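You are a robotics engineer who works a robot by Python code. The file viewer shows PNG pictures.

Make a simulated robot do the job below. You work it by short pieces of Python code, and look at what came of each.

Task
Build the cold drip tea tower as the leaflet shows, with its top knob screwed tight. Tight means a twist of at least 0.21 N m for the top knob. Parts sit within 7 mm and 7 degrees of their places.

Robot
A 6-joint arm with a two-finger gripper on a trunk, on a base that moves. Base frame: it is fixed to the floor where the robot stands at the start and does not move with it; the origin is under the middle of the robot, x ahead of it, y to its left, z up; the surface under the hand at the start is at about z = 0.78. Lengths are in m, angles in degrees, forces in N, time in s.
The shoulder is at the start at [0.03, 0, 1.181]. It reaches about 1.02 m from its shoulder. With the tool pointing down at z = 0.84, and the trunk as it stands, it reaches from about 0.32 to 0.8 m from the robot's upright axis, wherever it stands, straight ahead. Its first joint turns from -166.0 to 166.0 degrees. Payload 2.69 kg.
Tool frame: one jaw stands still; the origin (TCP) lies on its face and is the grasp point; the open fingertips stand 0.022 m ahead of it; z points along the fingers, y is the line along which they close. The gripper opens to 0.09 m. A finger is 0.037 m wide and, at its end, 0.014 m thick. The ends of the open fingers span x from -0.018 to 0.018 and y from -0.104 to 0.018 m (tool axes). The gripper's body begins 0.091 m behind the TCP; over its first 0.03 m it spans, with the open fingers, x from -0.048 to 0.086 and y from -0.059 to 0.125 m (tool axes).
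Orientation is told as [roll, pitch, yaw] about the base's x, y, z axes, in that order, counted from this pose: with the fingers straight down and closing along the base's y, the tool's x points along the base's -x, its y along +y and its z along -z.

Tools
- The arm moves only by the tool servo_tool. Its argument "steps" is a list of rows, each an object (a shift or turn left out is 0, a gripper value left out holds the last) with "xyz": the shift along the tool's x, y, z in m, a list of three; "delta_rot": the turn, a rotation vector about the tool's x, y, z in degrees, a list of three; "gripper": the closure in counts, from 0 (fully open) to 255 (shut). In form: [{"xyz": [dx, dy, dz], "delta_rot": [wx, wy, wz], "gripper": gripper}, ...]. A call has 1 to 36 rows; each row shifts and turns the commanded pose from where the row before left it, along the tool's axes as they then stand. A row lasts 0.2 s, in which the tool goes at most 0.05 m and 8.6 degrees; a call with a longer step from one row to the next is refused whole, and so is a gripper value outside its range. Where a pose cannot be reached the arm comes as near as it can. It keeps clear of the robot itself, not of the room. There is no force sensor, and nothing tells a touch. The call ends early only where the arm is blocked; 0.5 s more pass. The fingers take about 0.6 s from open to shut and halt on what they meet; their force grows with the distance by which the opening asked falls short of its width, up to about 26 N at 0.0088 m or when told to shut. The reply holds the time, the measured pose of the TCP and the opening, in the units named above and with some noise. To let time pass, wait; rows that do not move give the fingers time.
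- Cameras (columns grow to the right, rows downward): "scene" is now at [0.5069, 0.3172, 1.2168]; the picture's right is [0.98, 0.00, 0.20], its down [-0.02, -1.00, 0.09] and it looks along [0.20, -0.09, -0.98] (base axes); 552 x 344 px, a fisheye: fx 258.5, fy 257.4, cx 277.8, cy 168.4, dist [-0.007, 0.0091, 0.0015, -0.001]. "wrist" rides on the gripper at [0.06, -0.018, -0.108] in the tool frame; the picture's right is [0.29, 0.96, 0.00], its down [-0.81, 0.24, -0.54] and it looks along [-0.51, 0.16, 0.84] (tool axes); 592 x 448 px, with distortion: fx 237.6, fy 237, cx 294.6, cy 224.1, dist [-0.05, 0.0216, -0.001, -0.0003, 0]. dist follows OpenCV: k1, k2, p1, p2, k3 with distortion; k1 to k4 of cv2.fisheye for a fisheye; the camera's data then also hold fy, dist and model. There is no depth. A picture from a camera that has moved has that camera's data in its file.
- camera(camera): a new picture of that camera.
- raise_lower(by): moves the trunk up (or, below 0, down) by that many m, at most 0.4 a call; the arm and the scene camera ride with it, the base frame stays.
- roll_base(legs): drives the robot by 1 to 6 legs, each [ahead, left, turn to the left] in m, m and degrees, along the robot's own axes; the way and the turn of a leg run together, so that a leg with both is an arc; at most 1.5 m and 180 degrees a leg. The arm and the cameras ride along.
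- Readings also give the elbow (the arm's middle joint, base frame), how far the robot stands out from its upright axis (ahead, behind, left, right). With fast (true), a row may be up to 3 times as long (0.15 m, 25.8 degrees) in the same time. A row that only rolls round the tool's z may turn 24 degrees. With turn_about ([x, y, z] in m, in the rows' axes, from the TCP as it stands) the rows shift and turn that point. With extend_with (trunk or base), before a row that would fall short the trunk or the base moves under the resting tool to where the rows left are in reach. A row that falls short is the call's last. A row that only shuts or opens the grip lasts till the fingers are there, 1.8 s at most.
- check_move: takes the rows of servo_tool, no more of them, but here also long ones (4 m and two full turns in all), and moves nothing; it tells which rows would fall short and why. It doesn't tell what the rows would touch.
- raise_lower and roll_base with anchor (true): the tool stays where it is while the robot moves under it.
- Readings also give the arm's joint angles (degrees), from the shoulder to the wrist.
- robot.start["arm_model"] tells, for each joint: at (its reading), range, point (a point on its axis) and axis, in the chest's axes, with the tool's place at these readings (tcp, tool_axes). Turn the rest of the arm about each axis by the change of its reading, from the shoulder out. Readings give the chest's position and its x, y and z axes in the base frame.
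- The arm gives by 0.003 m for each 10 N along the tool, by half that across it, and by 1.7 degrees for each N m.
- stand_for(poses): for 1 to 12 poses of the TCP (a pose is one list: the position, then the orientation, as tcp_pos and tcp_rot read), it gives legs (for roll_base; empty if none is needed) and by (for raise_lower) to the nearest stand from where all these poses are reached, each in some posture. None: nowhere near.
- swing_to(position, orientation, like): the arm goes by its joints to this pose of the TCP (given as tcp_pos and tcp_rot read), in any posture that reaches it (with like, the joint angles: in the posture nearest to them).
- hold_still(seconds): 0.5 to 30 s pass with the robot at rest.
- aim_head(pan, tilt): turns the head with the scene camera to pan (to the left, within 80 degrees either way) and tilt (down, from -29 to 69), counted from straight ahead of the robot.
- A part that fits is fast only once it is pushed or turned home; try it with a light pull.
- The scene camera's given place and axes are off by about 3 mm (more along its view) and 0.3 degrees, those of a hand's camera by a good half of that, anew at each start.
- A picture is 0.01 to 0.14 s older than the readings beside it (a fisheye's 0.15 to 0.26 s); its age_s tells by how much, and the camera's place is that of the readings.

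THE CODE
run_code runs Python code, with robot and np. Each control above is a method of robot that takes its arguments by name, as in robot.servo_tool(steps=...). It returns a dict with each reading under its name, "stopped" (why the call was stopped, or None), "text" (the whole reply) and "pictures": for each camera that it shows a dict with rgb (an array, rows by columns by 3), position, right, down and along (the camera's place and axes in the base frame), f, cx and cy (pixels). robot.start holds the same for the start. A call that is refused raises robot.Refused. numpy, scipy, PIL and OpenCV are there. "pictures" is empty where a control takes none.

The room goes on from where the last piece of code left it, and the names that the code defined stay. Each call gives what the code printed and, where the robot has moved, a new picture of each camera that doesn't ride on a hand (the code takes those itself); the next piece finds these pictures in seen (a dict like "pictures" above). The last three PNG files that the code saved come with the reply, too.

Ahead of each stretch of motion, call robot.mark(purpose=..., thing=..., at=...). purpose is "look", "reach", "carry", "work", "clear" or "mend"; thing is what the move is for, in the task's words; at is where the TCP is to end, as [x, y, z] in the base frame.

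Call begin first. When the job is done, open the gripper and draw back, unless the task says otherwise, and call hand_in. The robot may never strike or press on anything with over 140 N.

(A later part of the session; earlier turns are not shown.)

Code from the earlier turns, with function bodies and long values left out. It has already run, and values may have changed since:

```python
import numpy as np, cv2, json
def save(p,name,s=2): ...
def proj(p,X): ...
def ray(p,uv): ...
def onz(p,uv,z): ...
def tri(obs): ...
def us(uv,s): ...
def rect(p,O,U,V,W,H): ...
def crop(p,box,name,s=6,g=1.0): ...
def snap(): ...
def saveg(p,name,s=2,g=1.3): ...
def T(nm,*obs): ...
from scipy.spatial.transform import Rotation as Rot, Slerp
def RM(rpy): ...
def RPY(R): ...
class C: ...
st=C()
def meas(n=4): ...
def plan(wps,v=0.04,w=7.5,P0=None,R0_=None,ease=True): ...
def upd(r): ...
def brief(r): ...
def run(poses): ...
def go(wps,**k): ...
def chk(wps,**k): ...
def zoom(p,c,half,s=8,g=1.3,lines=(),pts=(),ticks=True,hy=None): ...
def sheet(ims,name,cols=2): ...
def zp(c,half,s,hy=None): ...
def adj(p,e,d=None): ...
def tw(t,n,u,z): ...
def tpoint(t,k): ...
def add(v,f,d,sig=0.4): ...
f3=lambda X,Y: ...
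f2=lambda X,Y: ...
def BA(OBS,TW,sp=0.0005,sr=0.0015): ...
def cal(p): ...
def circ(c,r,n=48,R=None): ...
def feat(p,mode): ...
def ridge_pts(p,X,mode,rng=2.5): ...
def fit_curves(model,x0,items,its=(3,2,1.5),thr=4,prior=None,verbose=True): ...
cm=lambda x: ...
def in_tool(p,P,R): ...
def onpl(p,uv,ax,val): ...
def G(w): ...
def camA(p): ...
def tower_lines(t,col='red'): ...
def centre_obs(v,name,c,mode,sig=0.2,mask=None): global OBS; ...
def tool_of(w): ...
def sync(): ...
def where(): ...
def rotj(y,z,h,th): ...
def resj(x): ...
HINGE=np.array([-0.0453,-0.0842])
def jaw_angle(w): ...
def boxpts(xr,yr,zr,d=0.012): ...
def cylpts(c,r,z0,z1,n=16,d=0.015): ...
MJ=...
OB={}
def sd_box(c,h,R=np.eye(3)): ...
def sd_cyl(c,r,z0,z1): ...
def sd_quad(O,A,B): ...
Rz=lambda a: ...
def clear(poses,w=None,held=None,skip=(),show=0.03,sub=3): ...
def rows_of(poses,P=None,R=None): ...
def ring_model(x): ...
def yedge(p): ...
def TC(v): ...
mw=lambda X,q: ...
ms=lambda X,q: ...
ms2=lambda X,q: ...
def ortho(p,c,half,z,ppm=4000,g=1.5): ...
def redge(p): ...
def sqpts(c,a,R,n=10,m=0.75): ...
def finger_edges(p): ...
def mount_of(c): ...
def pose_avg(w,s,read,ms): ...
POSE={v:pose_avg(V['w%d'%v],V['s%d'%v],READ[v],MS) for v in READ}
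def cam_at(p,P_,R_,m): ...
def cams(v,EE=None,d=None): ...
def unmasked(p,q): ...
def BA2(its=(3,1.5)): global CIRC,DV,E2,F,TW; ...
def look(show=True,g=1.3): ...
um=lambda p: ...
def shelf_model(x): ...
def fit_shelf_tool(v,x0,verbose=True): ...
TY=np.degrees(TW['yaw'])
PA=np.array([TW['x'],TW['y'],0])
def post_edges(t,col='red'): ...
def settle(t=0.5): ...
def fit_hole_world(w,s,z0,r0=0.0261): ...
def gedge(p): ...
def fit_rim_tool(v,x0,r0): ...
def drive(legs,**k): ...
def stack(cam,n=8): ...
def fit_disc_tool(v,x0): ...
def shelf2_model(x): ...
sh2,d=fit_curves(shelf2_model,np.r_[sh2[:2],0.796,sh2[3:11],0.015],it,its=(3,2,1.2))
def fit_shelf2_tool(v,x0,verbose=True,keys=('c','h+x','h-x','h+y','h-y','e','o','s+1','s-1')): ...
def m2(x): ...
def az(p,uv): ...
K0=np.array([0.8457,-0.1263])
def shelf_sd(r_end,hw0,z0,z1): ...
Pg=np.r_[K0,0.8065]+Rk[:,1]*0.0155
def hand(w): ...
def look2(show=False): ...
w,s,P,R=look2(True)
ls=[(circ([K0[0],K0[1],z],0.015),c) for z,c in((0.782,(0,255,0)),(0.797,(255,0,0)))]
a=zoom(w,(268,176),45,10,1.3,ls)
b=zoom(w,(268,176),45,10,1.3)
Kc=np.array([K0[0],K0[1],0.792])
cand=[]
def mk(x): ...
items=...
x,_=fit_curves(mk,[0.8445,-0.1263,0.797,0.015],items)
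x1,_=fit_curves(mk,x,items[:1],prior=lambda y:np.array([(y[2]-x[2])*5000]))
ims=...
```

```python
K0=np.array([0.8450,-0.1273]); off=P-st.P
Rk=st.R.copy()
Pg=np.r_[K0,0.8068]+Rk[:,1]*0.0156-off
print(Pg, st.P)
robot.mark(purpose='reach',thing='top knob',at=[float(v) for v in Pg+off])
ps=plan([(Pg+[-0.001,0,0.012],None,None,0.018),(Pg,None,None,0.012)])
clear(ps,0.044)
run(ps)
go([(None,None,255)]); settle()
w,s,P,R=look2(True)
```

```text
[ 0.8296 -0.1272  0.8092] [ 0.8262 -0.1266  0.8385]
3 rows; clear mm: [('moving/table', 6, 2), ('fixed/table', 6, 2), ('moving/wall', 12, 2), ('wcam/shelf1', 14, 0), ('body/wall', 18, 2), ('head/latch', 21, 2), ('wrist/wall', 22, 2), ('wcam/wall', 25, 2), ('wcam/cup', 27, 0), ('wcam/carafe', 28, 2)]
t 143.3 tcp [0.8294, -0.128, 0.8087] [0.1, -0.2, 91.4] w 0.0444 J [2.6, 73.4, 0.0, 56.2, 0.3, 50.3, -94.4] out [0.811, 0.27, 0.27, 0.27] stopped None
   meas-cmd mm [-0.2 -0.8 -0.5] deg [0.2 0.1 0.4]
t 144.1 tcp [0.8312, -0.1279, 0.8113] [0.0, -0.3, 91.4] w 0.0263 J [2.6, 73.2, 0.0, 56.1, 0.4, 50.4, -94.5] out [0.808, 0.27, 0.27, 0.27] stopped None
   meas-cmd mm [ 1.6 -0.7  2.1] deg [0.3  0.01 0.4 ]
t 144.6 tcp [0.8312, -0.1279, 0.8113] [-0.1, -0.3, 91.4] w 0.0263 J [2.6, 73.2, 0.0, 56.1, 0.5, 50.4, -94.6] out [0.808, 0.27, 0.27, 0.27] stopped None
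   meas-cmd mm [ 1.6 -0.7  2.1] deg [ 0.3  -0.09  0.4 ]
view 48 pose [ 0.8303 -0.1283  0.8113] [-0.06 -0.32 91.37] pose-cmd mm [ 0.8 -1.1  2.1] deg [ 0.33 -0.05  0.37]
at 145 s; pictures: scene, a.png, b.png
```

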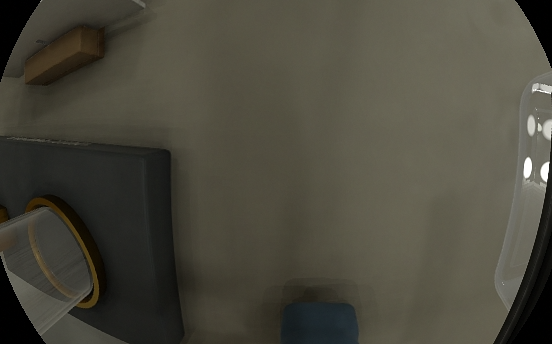

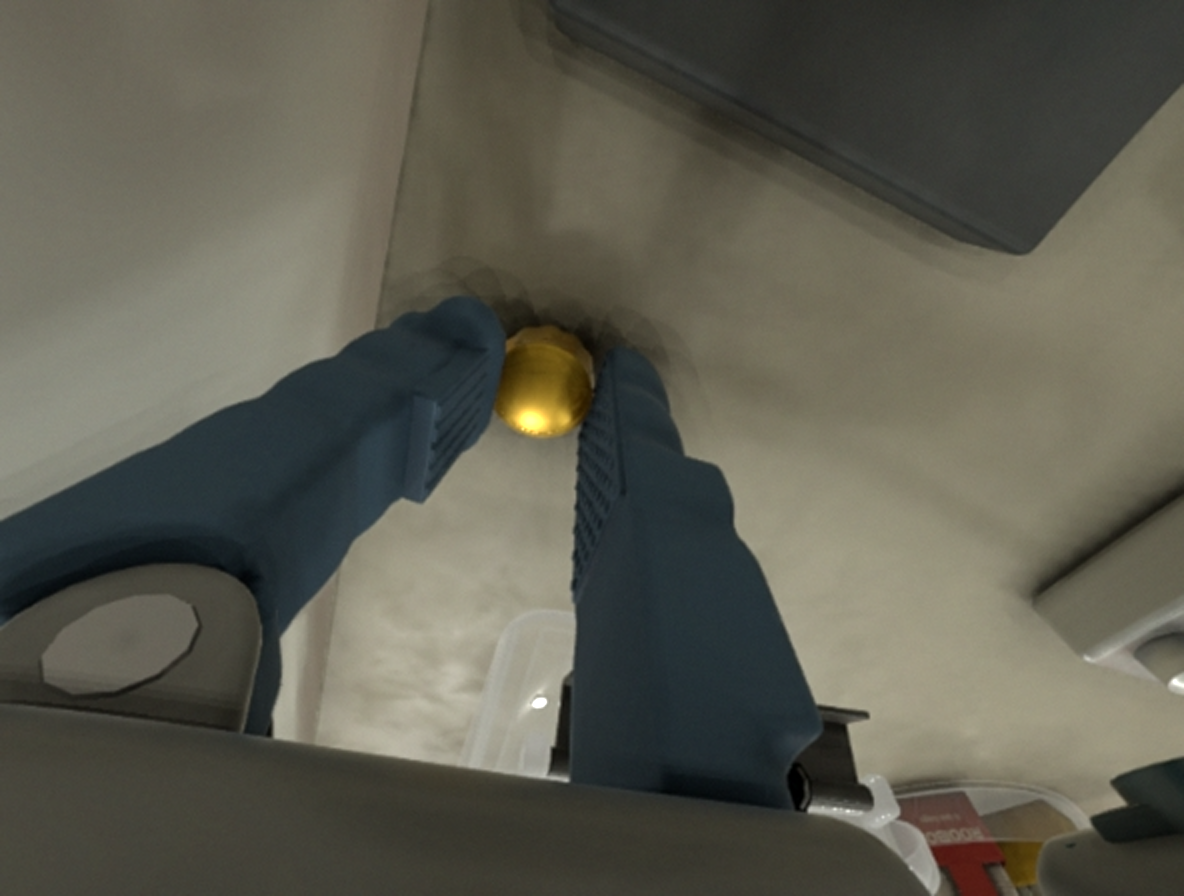

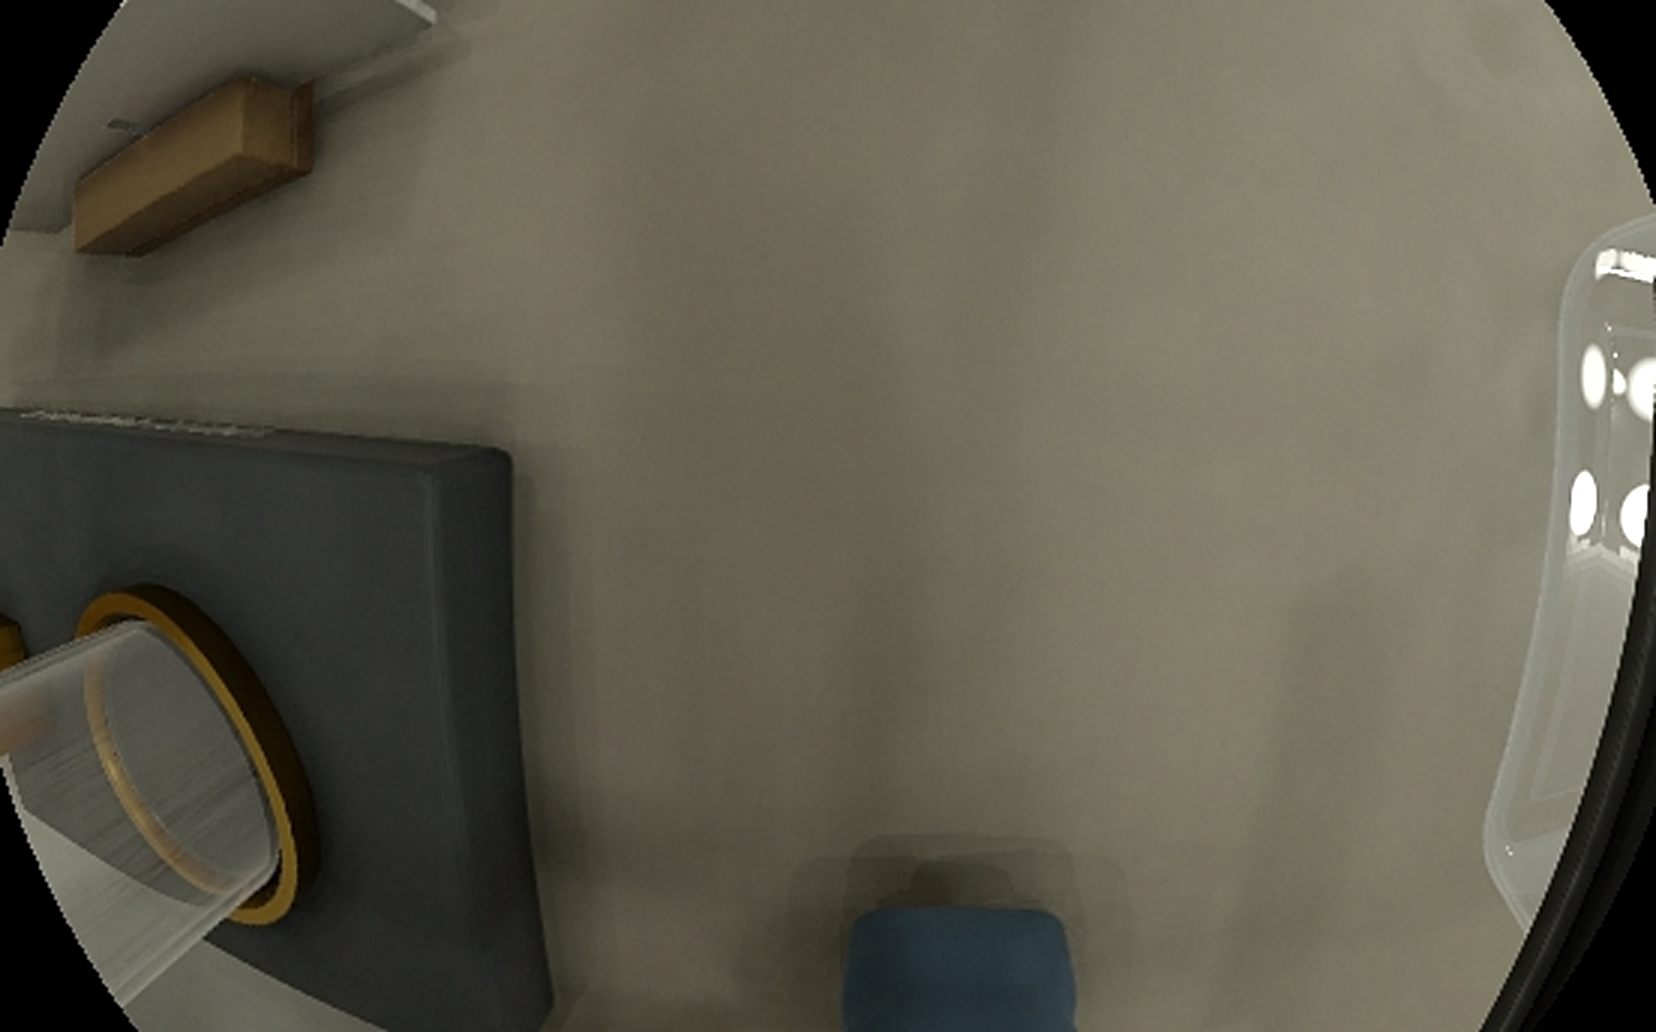

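```python
wt=in_tool(w,P,R)
def mk(x): return {'top':circ(x[:3],x[3],72)}
x2,_=fit_curves(mk,[0.8450,-0.1275,0.7976,0.0144],[(w,'top','cedge')],prior=lambda y:np.array([(y[3]-0.0144)*50000]))
print('tool',R.T@(x2[:3]-P))
th=jaw_angle(st.w); y,z=rotj(MJ[:,0],MJ[:,1],HINGE,th); print(np.c_[y,z])
ls=[(circ(x2[:3],0.0144),(255,0,0)),(circ([x2[0],x2[1],x2[2]-0.016],0.0144),(0,255,0))]
tl=lambda X:np.array(X)@R.T+P
ls+=[(tl([[.0185,0,-.02],[.0185,0,.022],[-.0185,0,.022],[-.0185,0,-.02]]),(0,255,255)),(tl(np.stack([0*y+.0185,y,z],1)),(255,255,0))]
sheet([zoom(w,(265,200),75,6,1.8,ls),zoom(w,(265,200),75,6,1.8)],'c.png')
```

```text
fit [ 0.845  -0.1285  0.7983  0.0144] med|r| 0.27 n [52]
tool [ 0.0007 -0.0146  0.013 ]
[[-0.0328 -0.0277]
 [-0.0312 -0.0131]
 [-0.0291  0.0015]
 [-0.0271  0.0208]
 [-0.0356  0.0213]
 [-0.0449  0.0082]
 [-0.0523 -0.0089]
 [-0.0586 -0.0295]
 [-0.0618 -0.0526]
 [-0.0619 -0.0782]
 [-0.0369 -0.0535]]
at 145 s; pictures: c.png
```

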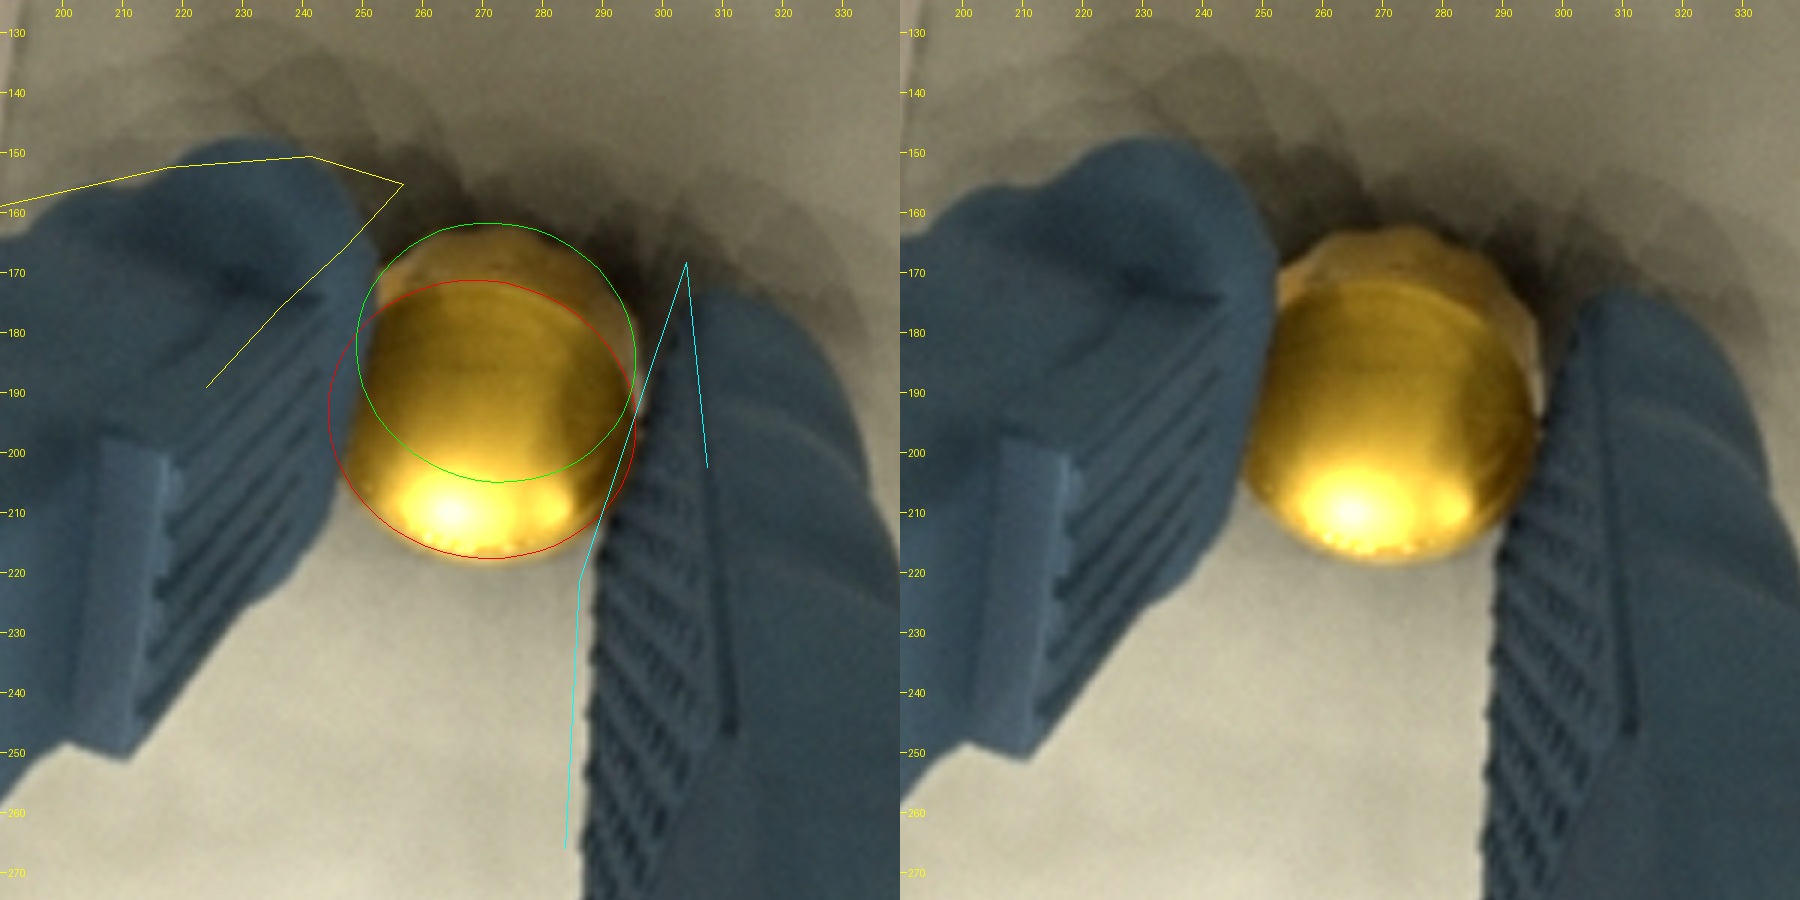

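```python
w48=wt
robot.mark(purpose='carry',thing='top knob',at=[float(PA[0]-0.0146),float(PA[1]),1.11])
go([(st.P+[-0.002,0.003,0.024],None,None,0.012)]); settle()
w,s,P,R=look2(False); wt=in_tool(w,P,R)
xk,_=fit_curves(mk,[0.0007,-0.0146,0.013,0.0144],[(wt,'top','cedge')],prior=lambda y:np.array([(y[3]-0.0144)*50000]))
sheet([zoom(w48,(265,200),75,6,1.8),zoom(w,(265,200),75,6,1.8)],'c.png')
```

```text
t 145.7 tcp [0.8275, -0.1261, 0.8321] [0.3, -0.3, 91.3] w 0.0263 J [2.4, 70.6, 0.0, 58.4, 0.3, 51.1, -94.2] out [0.805, 0.27, 0.27, 0.27] stopped None
   meas-cmd mm [-0.1 -1.9 -1.1] deg [0.29 0.31 0.3 ]
t 146.2 tcp [0.8269, -0.1236, 0.8328] [0.3, -0.4, 91.3] w 0.0263 J [2.4, 70.6, 0.0, 58.2, 0.3, 51.2, -94.2] out [0.806, 0.27, 0.27, 0.27] stopped None
   meas-cmd mm [-0.7  0.6 -0.4] deg [0.39 0.31 0.3 ]
view 49 pose [ 0.8273 -0.1243  0.8325] [ 0.24 -0.28 91.29] pose-cmd mm [-0.2 -0.1 -0.7] deg [0.28 0.25 0.29]
fit [ 0.0006 -0.0148  0.0132  0.0144] med|r| 0.32 n [47]
at 146 s; pictures: scene, c.png
```

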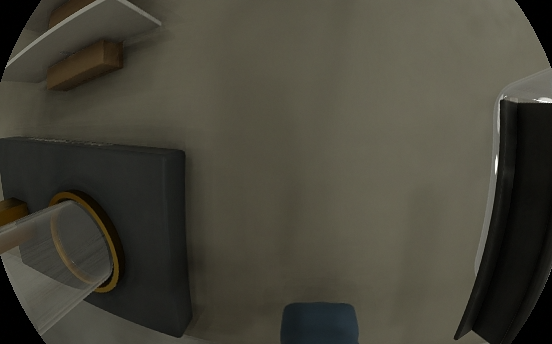

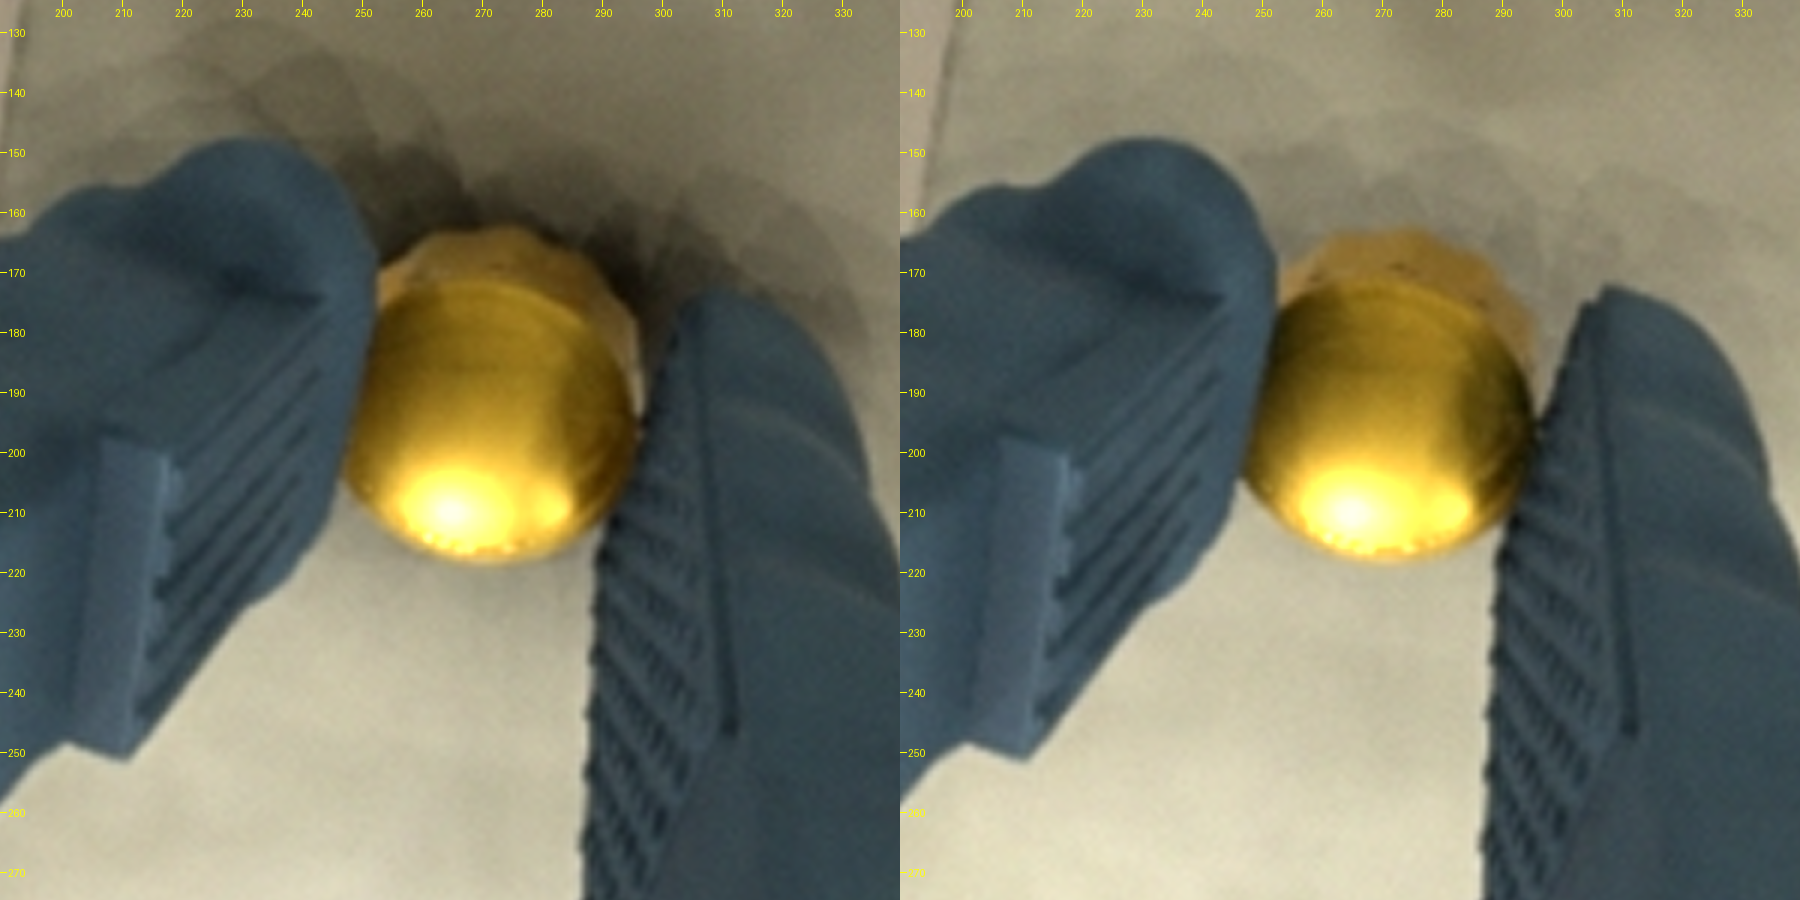

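```python
print(sh2)
KT=np.array([0.0006,-0.0147,0.0]); KB=0.0295
def kpose(yaw,zb,ax=None,KT_=None):
    ax=PA if ax is None else ax; R_=RM([0,0,yaw]); k=KT if KT_ is None else KT_
    return np.r_[ax[:2],zb+KB]-R_@k,R_
heldK=cylpts((KT[0],KT[1]),0.0148,0.012,KB)
Ph,Rh=kpose(135,1.072+0.052)
wps=[([0.818,-0.114,0.90],None,None,0.035),([0.812,-0.12,1.04],None,None,0.048),([0.803,-0.17,1.125],RM([0,0,103]),None,0.048),([0.79,-0.29,1.155],RM([0,0,127]),None,0.045),(Ph,Rh,None,0.03)]
ps=plan(wps); clear(ps,0.026,heldK); chk(wps)
for yaw in(-20,-10,0,130,140,150,160,170,180,190,200):
    p_,R_=kpose(yaw,1.0565); H=hand(0.044)
    print(yaw,{k:round(OB['wall'](X@R_.T+p_).min()*1000) for k,X in H.items()})
```

```text
[ 0.5732  0.8987  0.7938 -1.6381  0.0065  0.0853  0.0192  0.0218  0.0859
  0.0289  0.0214  0.0153]
15 rows; clear mm: [('wcam/wall', 12, 14), ('wcam/shelf1', 18, 0), ('body/wall', 22, 0), ('moving/wall', 23, 0), ('head/spout', 23, 2), ('wrist/wall', 26, 0), ('fixed/latch', 30, 1)]
every row is in reach
-20 {'fixed': 69, 'moving': 92, 'body': 35, 'wcam': 132, 'head': 9, 'wrist': 38}
-10 {'fixed': 76, 'moving': 86, 'body': 45, 'wcam': 138, 'head': 28, 'wrist': 40}
0 {'fixed': 83, 'moving': 80, 'body': 49, 'wcam': 139, 'head': 46, 'wrist': 43}
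130 {'fixed': 100, 'moving': 51, 'body': 35, 'wcam': 15, 'head': 115, 'wrist': 53}
140 {'fixed': 95, 'moving': 56, 'body': 36, 'wcam': 9, 'head': 101, 'wrist': 52}
150 {'fixed': 91, 'moving': 62, 'body': 38, 'wcam': 7, 'head': 87, 'wrist': 50}
160 {'fixed': 88, 'moving': 70, 'body': 42, 'wcam': 6, 'head': 73, 'wrist': 47}
170 {'fixed': 85, 'moving': 78, 'body': 48, 'wcam': 9, 'head': 61, 'wrist': 45}
180 {'fixed': 80, 'moving': 86, 'body': 49, 'wcam': 11, 'head': 42, 'wrist': 42}
190 {'fixed': 73, 'moving': 91, 'body': 39, 'wcam': 8, 'head': 19, 'wrist': 40}
200 {'fixed': 66, 'moving': 97, 'body': 31, 'wcam': 8, 'head': -2, 'wrist': 37}
at 146 s; pictures: scene
```

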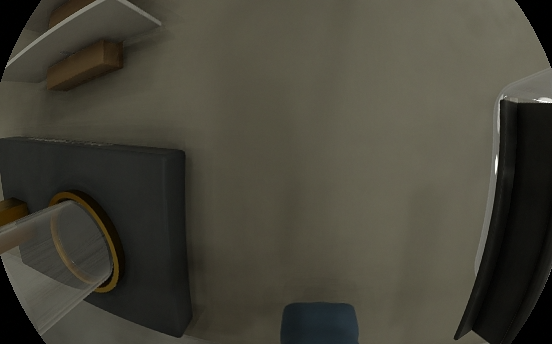

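```python
def onx(p,uv,x):
    d=ray(p,uv); t=(x-p['position'][0])/d[0]; return p['position']+t*d
for X in(0.0185,0.017,0.02):
    print(X,[np.round(onx(wt,uv,X)[1:]*1000,1) for uv in[(232,147.3),(243,151),(222,150),(205,155.5),(244,174.5),(217,200),(307,172),(303,175),(312,247)]])
print('far side',[np.round(onx(wt,uv,-0.0185)[1:]*1000,1) for uv in[(244,212),(238,221),(211,251),(288.5,222)]])
```

```text
0.0185 [array([-41. ,  22.3]), array([-34.8,  21.4]), array([-44.2,  13.5]), array([-48.5,  -0.2]), array([-28.6,  -9.5]), array([-32.9, -36.7]), array([ 1.6, 17.4]), array([-1. , 10.9]), array([ -0.1, -50.1])]
0.017 [array([-41.8,  26.9]), array([-35.4,  26. ]), array([-45.1,  17.9]), array([-49.5,   3.6]), array([-29.,  -6.]), array([-33.5, -34.1]), array([ 2.3, 21.9]), array([-0.3, 15.2]), array([  0.6, -48. ])]
0.02 [array([-40.2,  17.6]), array([-34.2,  16.7]), array([-43.3,   9.2]), array([-47.4,  -4.1]), array([-28.3, -13.1]), array([-32.4, -39.2]), array([ 0.9, 12.9]), array([-1.6,  6.6]), array([ -0.7, -52.1])]
far side [array([-27.2,  20.5]), array([-28.7,   9.1]), array([-35.6, -21. ]), array([ 1.6, 22.1])]
at 146 s; pictures: none, as the robot has not moved
```

```python
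th=jaw_angle(0.0263)
ny,nz=rotj(np.array([-0.040,-0.033,-0.047]),np.array([0.0297,0.027,0.022]),HINGE,-th)
MJ=np.r_[MJ,np.c_[ny,nz]]
print(np.c_[rotj(MJ[:,0],MJ[:,1],HINGE,th)][-3:])
robot.mark(purpose='carry',thing='top knob',at=[float(v) for v in kpose(135,1.068)[0]])
run(plan(wps)); settle()
w,s,P,R=look2(True)
```

```text
[[-0.04    0.0297]
 [-0.033   0.027 ]
 [-0.047   0.022 ]]
t 149.7 tcp [0.7853, -0.3671, 1.1532] [-0.3, -0.2, 135.0] w 0.0263 J [21.9, 52.1, 0.0, 44.5, 0.4, 83.2, -157.3] out [0.784, 0.27, 0.27, 0.391] stopped None
   meas-cmd mm [ 0.3 -4.7 -0.3] deg [ 0.35 -0.07 -0.  ]
t 150.2 tcp [0.7843, -0.3663, 1.1517] [-0.4, -0.1, 134.9] w 0.0263 J [22.0, 52.1, 0.0, 44.6, 0.4, 83.1, -157.3] out [0.784, 0.27, 0.27, 0.391] stopped None
   meas-cmd mm [-0.7 -3.9 -1.8] deg [ 0.35 -0.21 -0.1 ]
view 50 pose [ 0.7849 -0.3665  1.1525] [ -0.37  -0.13 134.96] pose-cmd mm [-0.  -4.1 -1. ] deg [ 0.36 -0.17 -0.04]
at 150 s; pictures: scene, a.png, b.png
```

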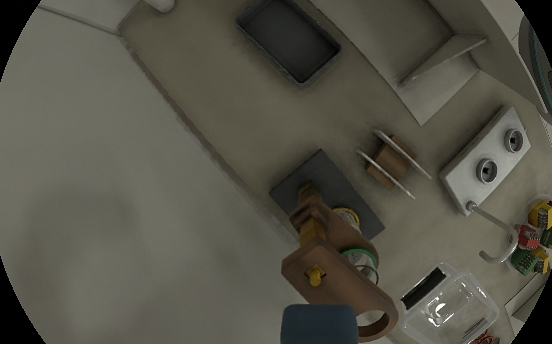

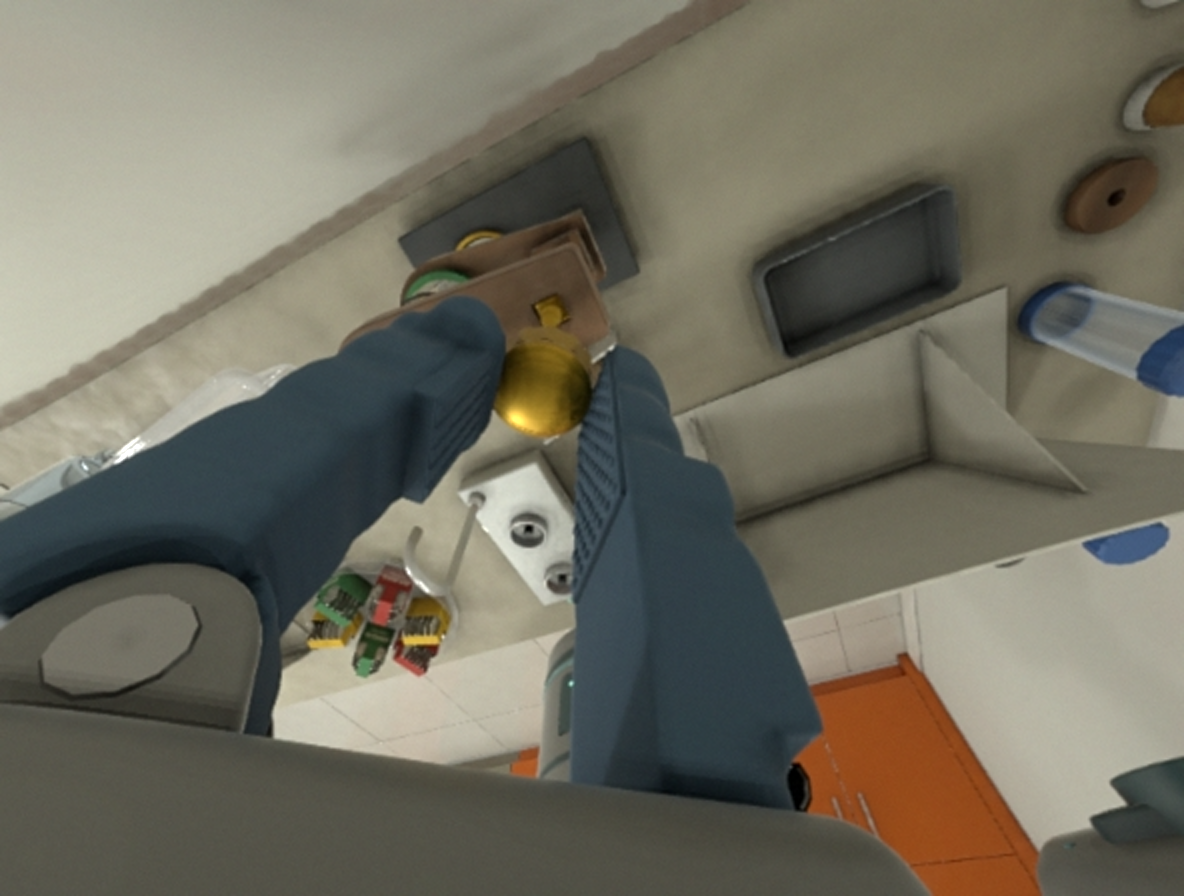

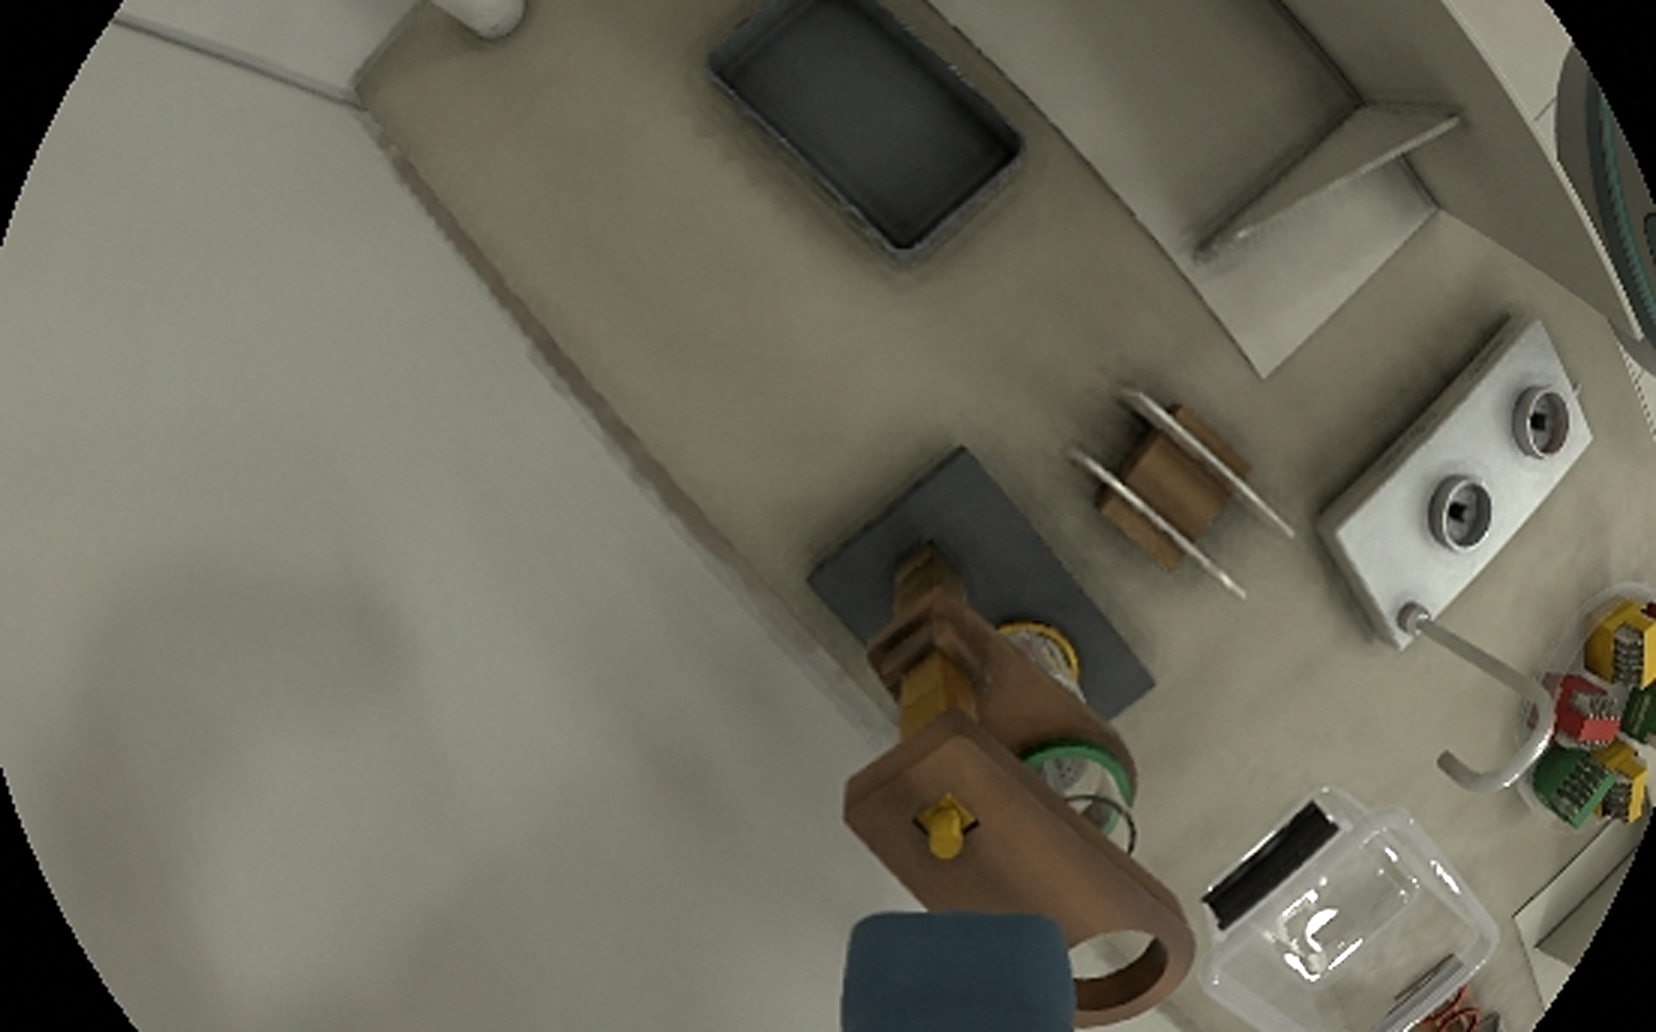

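```python
def studl(ax):
    return [(circ([ax[0],ax[1],1.072],0.0034),(255,0,0)),(circ([ax[0],ax[1],1.0566],0.004),(0,255,0))]+[(v,(0,255,255)) for k,v in sqpts([ax[0],ax[1],1.0566],0.006,Rz(TY)).items()]
ims=[]
for p in(w,s):
    c=proj(p,[PA[0],PA[1],1.062])[0]
    ims+=[zoom(p,c,22,18,1.8,studl(PA)),zoom(p,c,22,18,1.8)]
sheet(ims,'c.png')
wt=in_tool(w,P,R)
xk,_=fit_curves(mk,[0.0007,-0.0146,0.013,0.0144],[(wt,'top','cedge')],prior=lambda y:np.array([(y[3]-0.0144)*50000]))
print('knob axis now',P+R@[KT[0],KT[1],KB])
```

```text
fit [ 0.0005 -0.0146  0.0128  0.0144] med|r| 0.2 n [53]
knob axis now [ 0.7958 -0.3564  1.1231]
at 150 s; pictures: c.png
```

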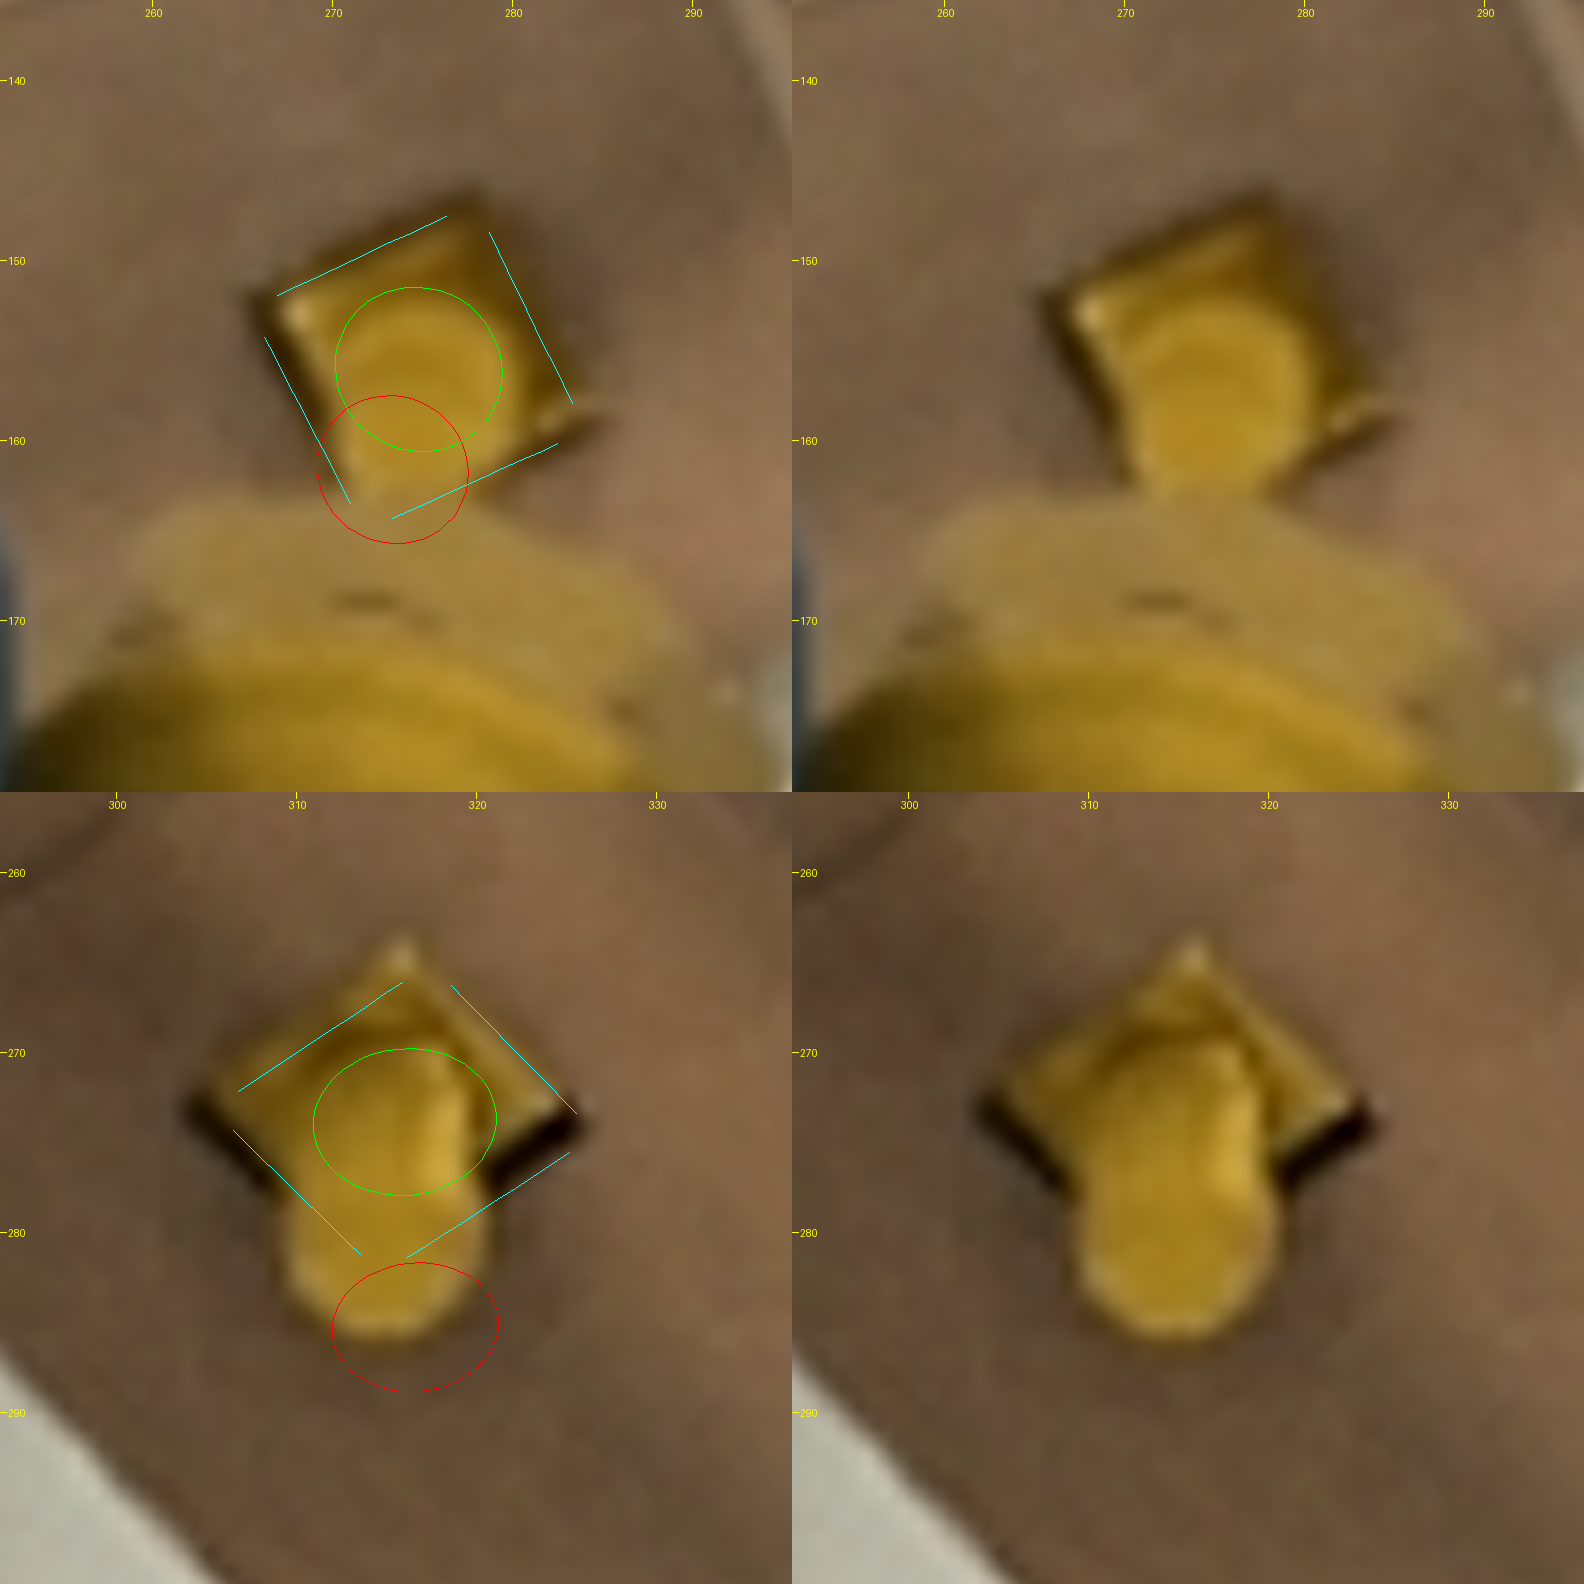

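```python
print(onz(w,(275.4,155.5),1.0566),onz(s,(314.9,273.5),1.0566))
X=tri([(w,(275.4,155.5)),(s,(314.9,273.5))]); print(X)
for z in(1.066,1.068,1.07): print(z,onz(s,(315,281.5),z))
```

```text
[ 0.796  -0.3531  1.0566] [ 0.7962 -0.3533  1.0566]
(array([ 0.7961, -0.3533,  1.0567]), [array([ 0.1, -0.1]), array([0.1, 0.1])])
1.066 [ 0.797  -0.3526  1.066 ]
1.068 [ 0.7961 -0.3537  1.068 ]
1.07 [ 0.7952 -0.3548  1.07  ]
at 150 s; pictures: none, as the robot has not moved
```

```python
AX=np.array([0.7961,-0.3533])
def rest(n=3):
    Ps=[];Rs=[]
    for i in range(n):
        w_,s_=snap(); rd=(st.r['tcp_pos'],st.r['tcp_rot']); P_,R_=pose_avg(w_,s_,rd,st.head); Ps.append(P_);Rs.append(R_)
    P_=np.mean(Ps,0); R_=Rot.from_matrix(np.array(Rs)).mean().as_matrix()
    print('rest',P_,np.round(RPY(R_),2),'sd',np.round(np.std(Ps,0)*1000,1),'pose-cmd mm',np.round((P_-st.P)*1000,1),'deg',np.round(Rot.from_matrix(R_@st.R.T).as_rotvec(degrees=True),2))
    return P_,R_
P_,R_=rest(4)
print('knob axis',P_+R_@[KT[0],KT[1],KB])
```

```text
rest [ 0.7849 -0.3666  1.1525] [ -0.37  -0.12 134.96] sd [0. 0. 0.] pose-cmd mm [-0.1 -4.2 -1. ] deg [ 0.35 -0.17 -0.04]
knob axis [ 0.7958 -0.3564  1.1231]
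at 150 s; pictures: none, as the robot has not moved
```

```python
st.P,st.R=P_.copy(),R_.copy()
p1,R1=kpose(135,1.095,AX); p2,_=kpose(135,1.076,AX)
go([(p1,R1,None,0.028),(p2,R1,None,0.01)]); settle()
w,s,P,R=look2(False)
print('knob axis',P+R@[KT[0],KT[1],KB],AX)
sheet([zoom(w,(270,180),60,7,1.6,studl(AX)),zoom(s,(315,280),60,7,1.6,studl(AX))],'c.png')
```

```text
t 152.0 tcp [0.7862, -0.3609, 1.1063] [0.2, -0.2, 134.9] w 0.0263 J [21.4, 52.9, 0.0, 50.3, 0.0, 76.9, -156.7] out [0.786, 0.27, 0.27, 0.385] stopped None
   meas-cmd mm [0.9 2.4 0.8] deg [ 0.    0.28 -0.1 ]
t 152.5 tcp [0.7862, -0.361, 1.1062] [0.2, -0.2, 134.9] w 0.0263 J [21.4, 52.9, 0.0, 50.3, 0.0, 76.9, -156.7] out [0.786, 0.27, 0.27, 0.385] stopped None
   meas-cmd mm [0.9 2.3 0.7] deg [ 0.    0.28 -0.1 ]
view 51 pose [ 0.7858 -0.3608  1.1059] [  0.19  -0.26 134.92] pose-cmd mm [0.5 2.5 0.4] deg [ 0.05  0.32 -0.08]
knob axis [ 0.7965 -0.3508  1.0763] [ 0.7961 -0.3533]
at 152 s; pictures: scene, c.png
```

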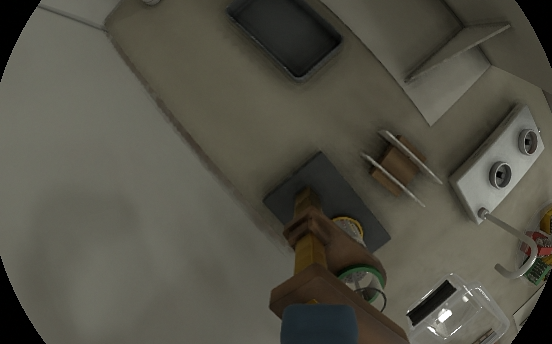

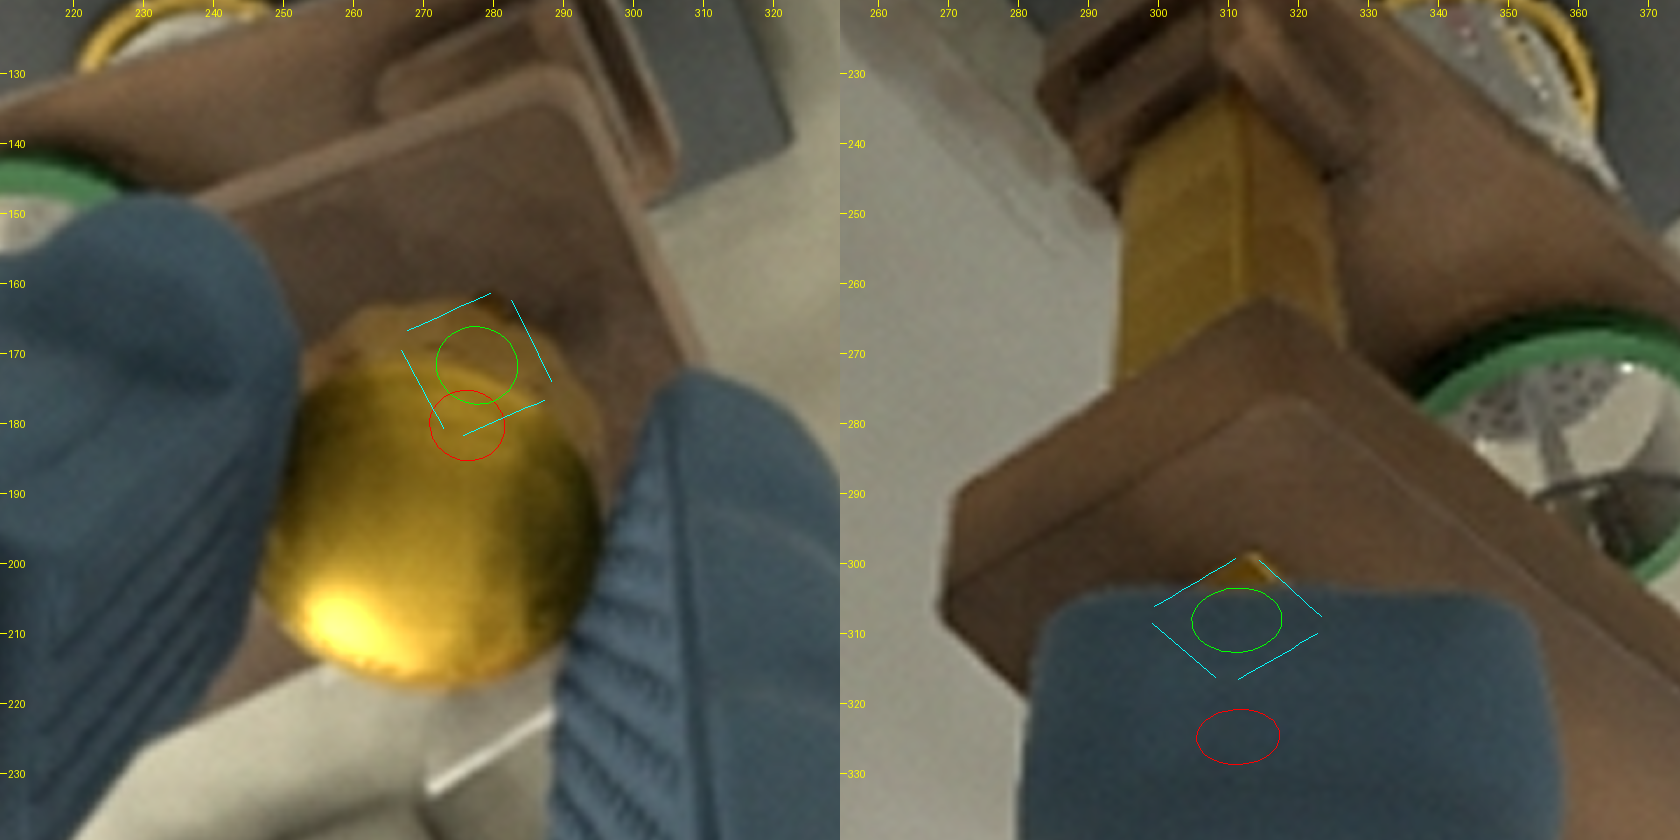

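```python
go([(st.P+[-0.0004,-0.0022,-0.002],None,None,0.002)]); settle()
w,s,P,R=look2(False)
print('knob axis',P+R@[KT[0],KT[1],KB],AX)
```

```text
t 153.1 tcp [0.7853, -0.3629, 1.1034] [0.2, -0.2, 134.9] w 0.0263 J [21.6, 53.1, 0.0, 50.3, 0.0, 76.8, -156.8] out [0.786, 0.27, 0.27, 0.387] stopped None
   meas-cmd mm [ 0.4  2.6 -0.1] deg [ 0.    0.28 -0.1 ]
t 153.6 tcp [0.7853, -0.3628, 1.1035] [0.2, -0.2, 134.9] w 0.0263 J [21.5, 53.0, 0.0, 50.3, 0.0, 76.7, -156.8] out [0.786, 0.27, 0.27, 0.387] stopped None
   meas-cmd mm [ 0.4  2.7 -0. ] deg [ 0.    0.28 -0.1 ]
view 52 pose [ 0.7857 -0.3625  1.1034] [  0.18  -0.23 134.92] pose-cmd mm [ 0.8  3.  -0.1] deg [ 0.03  0.29 -0.08]
knob axis [ 0.7964 -0.3525  1.0738] [ 0.7961 -0.3533]
at 154 s; pictures: scene
```

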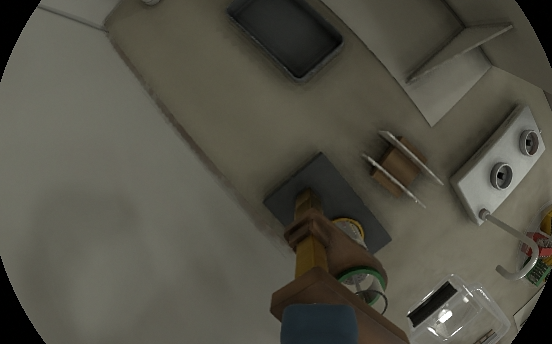

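```python
def kb(): return st.mP+st.mR@[KT[0],KT[1],KB]
go([(st.P+[0,-0.0005,-0.003],None,None,0.003),(st.P+[0,-0.0005,-0.007],None,None,0.002)]); print('knob',kb())
for i in range(3):
    if st.mP[2]-st.P[2]>0.0012: break
    go([(st.P+[0,0,-0.002],None,None,0.002)]); print('knob',kb())
w,s,P,R=look2(False); wt=in_tool(w,P,R)
xk,_=fit_curves(mk,[0.0007,-0.0146,0.013,0.0144],[(wt,'top','cedge')],prior=lambda y:np.array([(y[3]-0.0144)*50000]))
print('knob axis',P+R@[KT[0],KT[1],KB],AX)
sheet([zoom(w,(270,180),60,7,1.6,studl(AX)),zoom(s,(315,280),60,7,1.6,studl(AX))],'c.png')
```

```text
t 154.7 tcp [0.7845, -0.3641, 1.0972] [0.1, -0.2, 134.8] w 0.0263 J [21.7, 53.3, 0.0, 50.9, 0.1, 75.9, -157.0] out [0.785, 0.27, 0.27, 0.388] stopped None
   meas-cmd mm [-0.4  1.9  0.7] deg [ 0.07  0.21 -0.2 ]
knob [ 0.7952 -0.3541  1.0677]
t 155.4 tcp [0.786, -0.3641, 1.0957] [0.1, -0.1, 134.7] w 0.0263 J [21.7, 53.1, 0.0, 51.4, 0.1, 75.3, -156.9] out [0.786, 0.27, 0.27, 0.388] stopped None
   meas-cmd mm [1.1 1.9 1.2] deg [ 0.    0.14 -0.3 ]
knob [ 0.7968 -0.3542  1.0662]
t 155.8 tcp [0.786, -0.3641, 1.0957] [0.1, -0.1, 134.7] w 0.0263 J [21.7, 53.2, 0.0, 51.3, 0.1, 75.4, -156.9] out [0.785, 0.27, 0.27, 0.388] stopped None
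   meas-cmd mm [1.1 1.9 3.2] deg [ 0.    0.14 -0.3 ]
knob [ 0.7968 -0.3542  1.0662]
view 53 pose [ 0.7858 -0.3636  1.0954] [  0.05  -0.15 134.8 ] pose-cmd mm [1.  2.4 2.9] deg [ 0.07  0.14 -0.2 ]
fit [ 0.0018 -0.0148  0.0112  0.0144] med|r| 0.24 n [59]
knob axis [ 0.7966 -0.3536  1.0659] [ 0.7961 -0.3533]
at 156 s; pictures: scene, c.png
```

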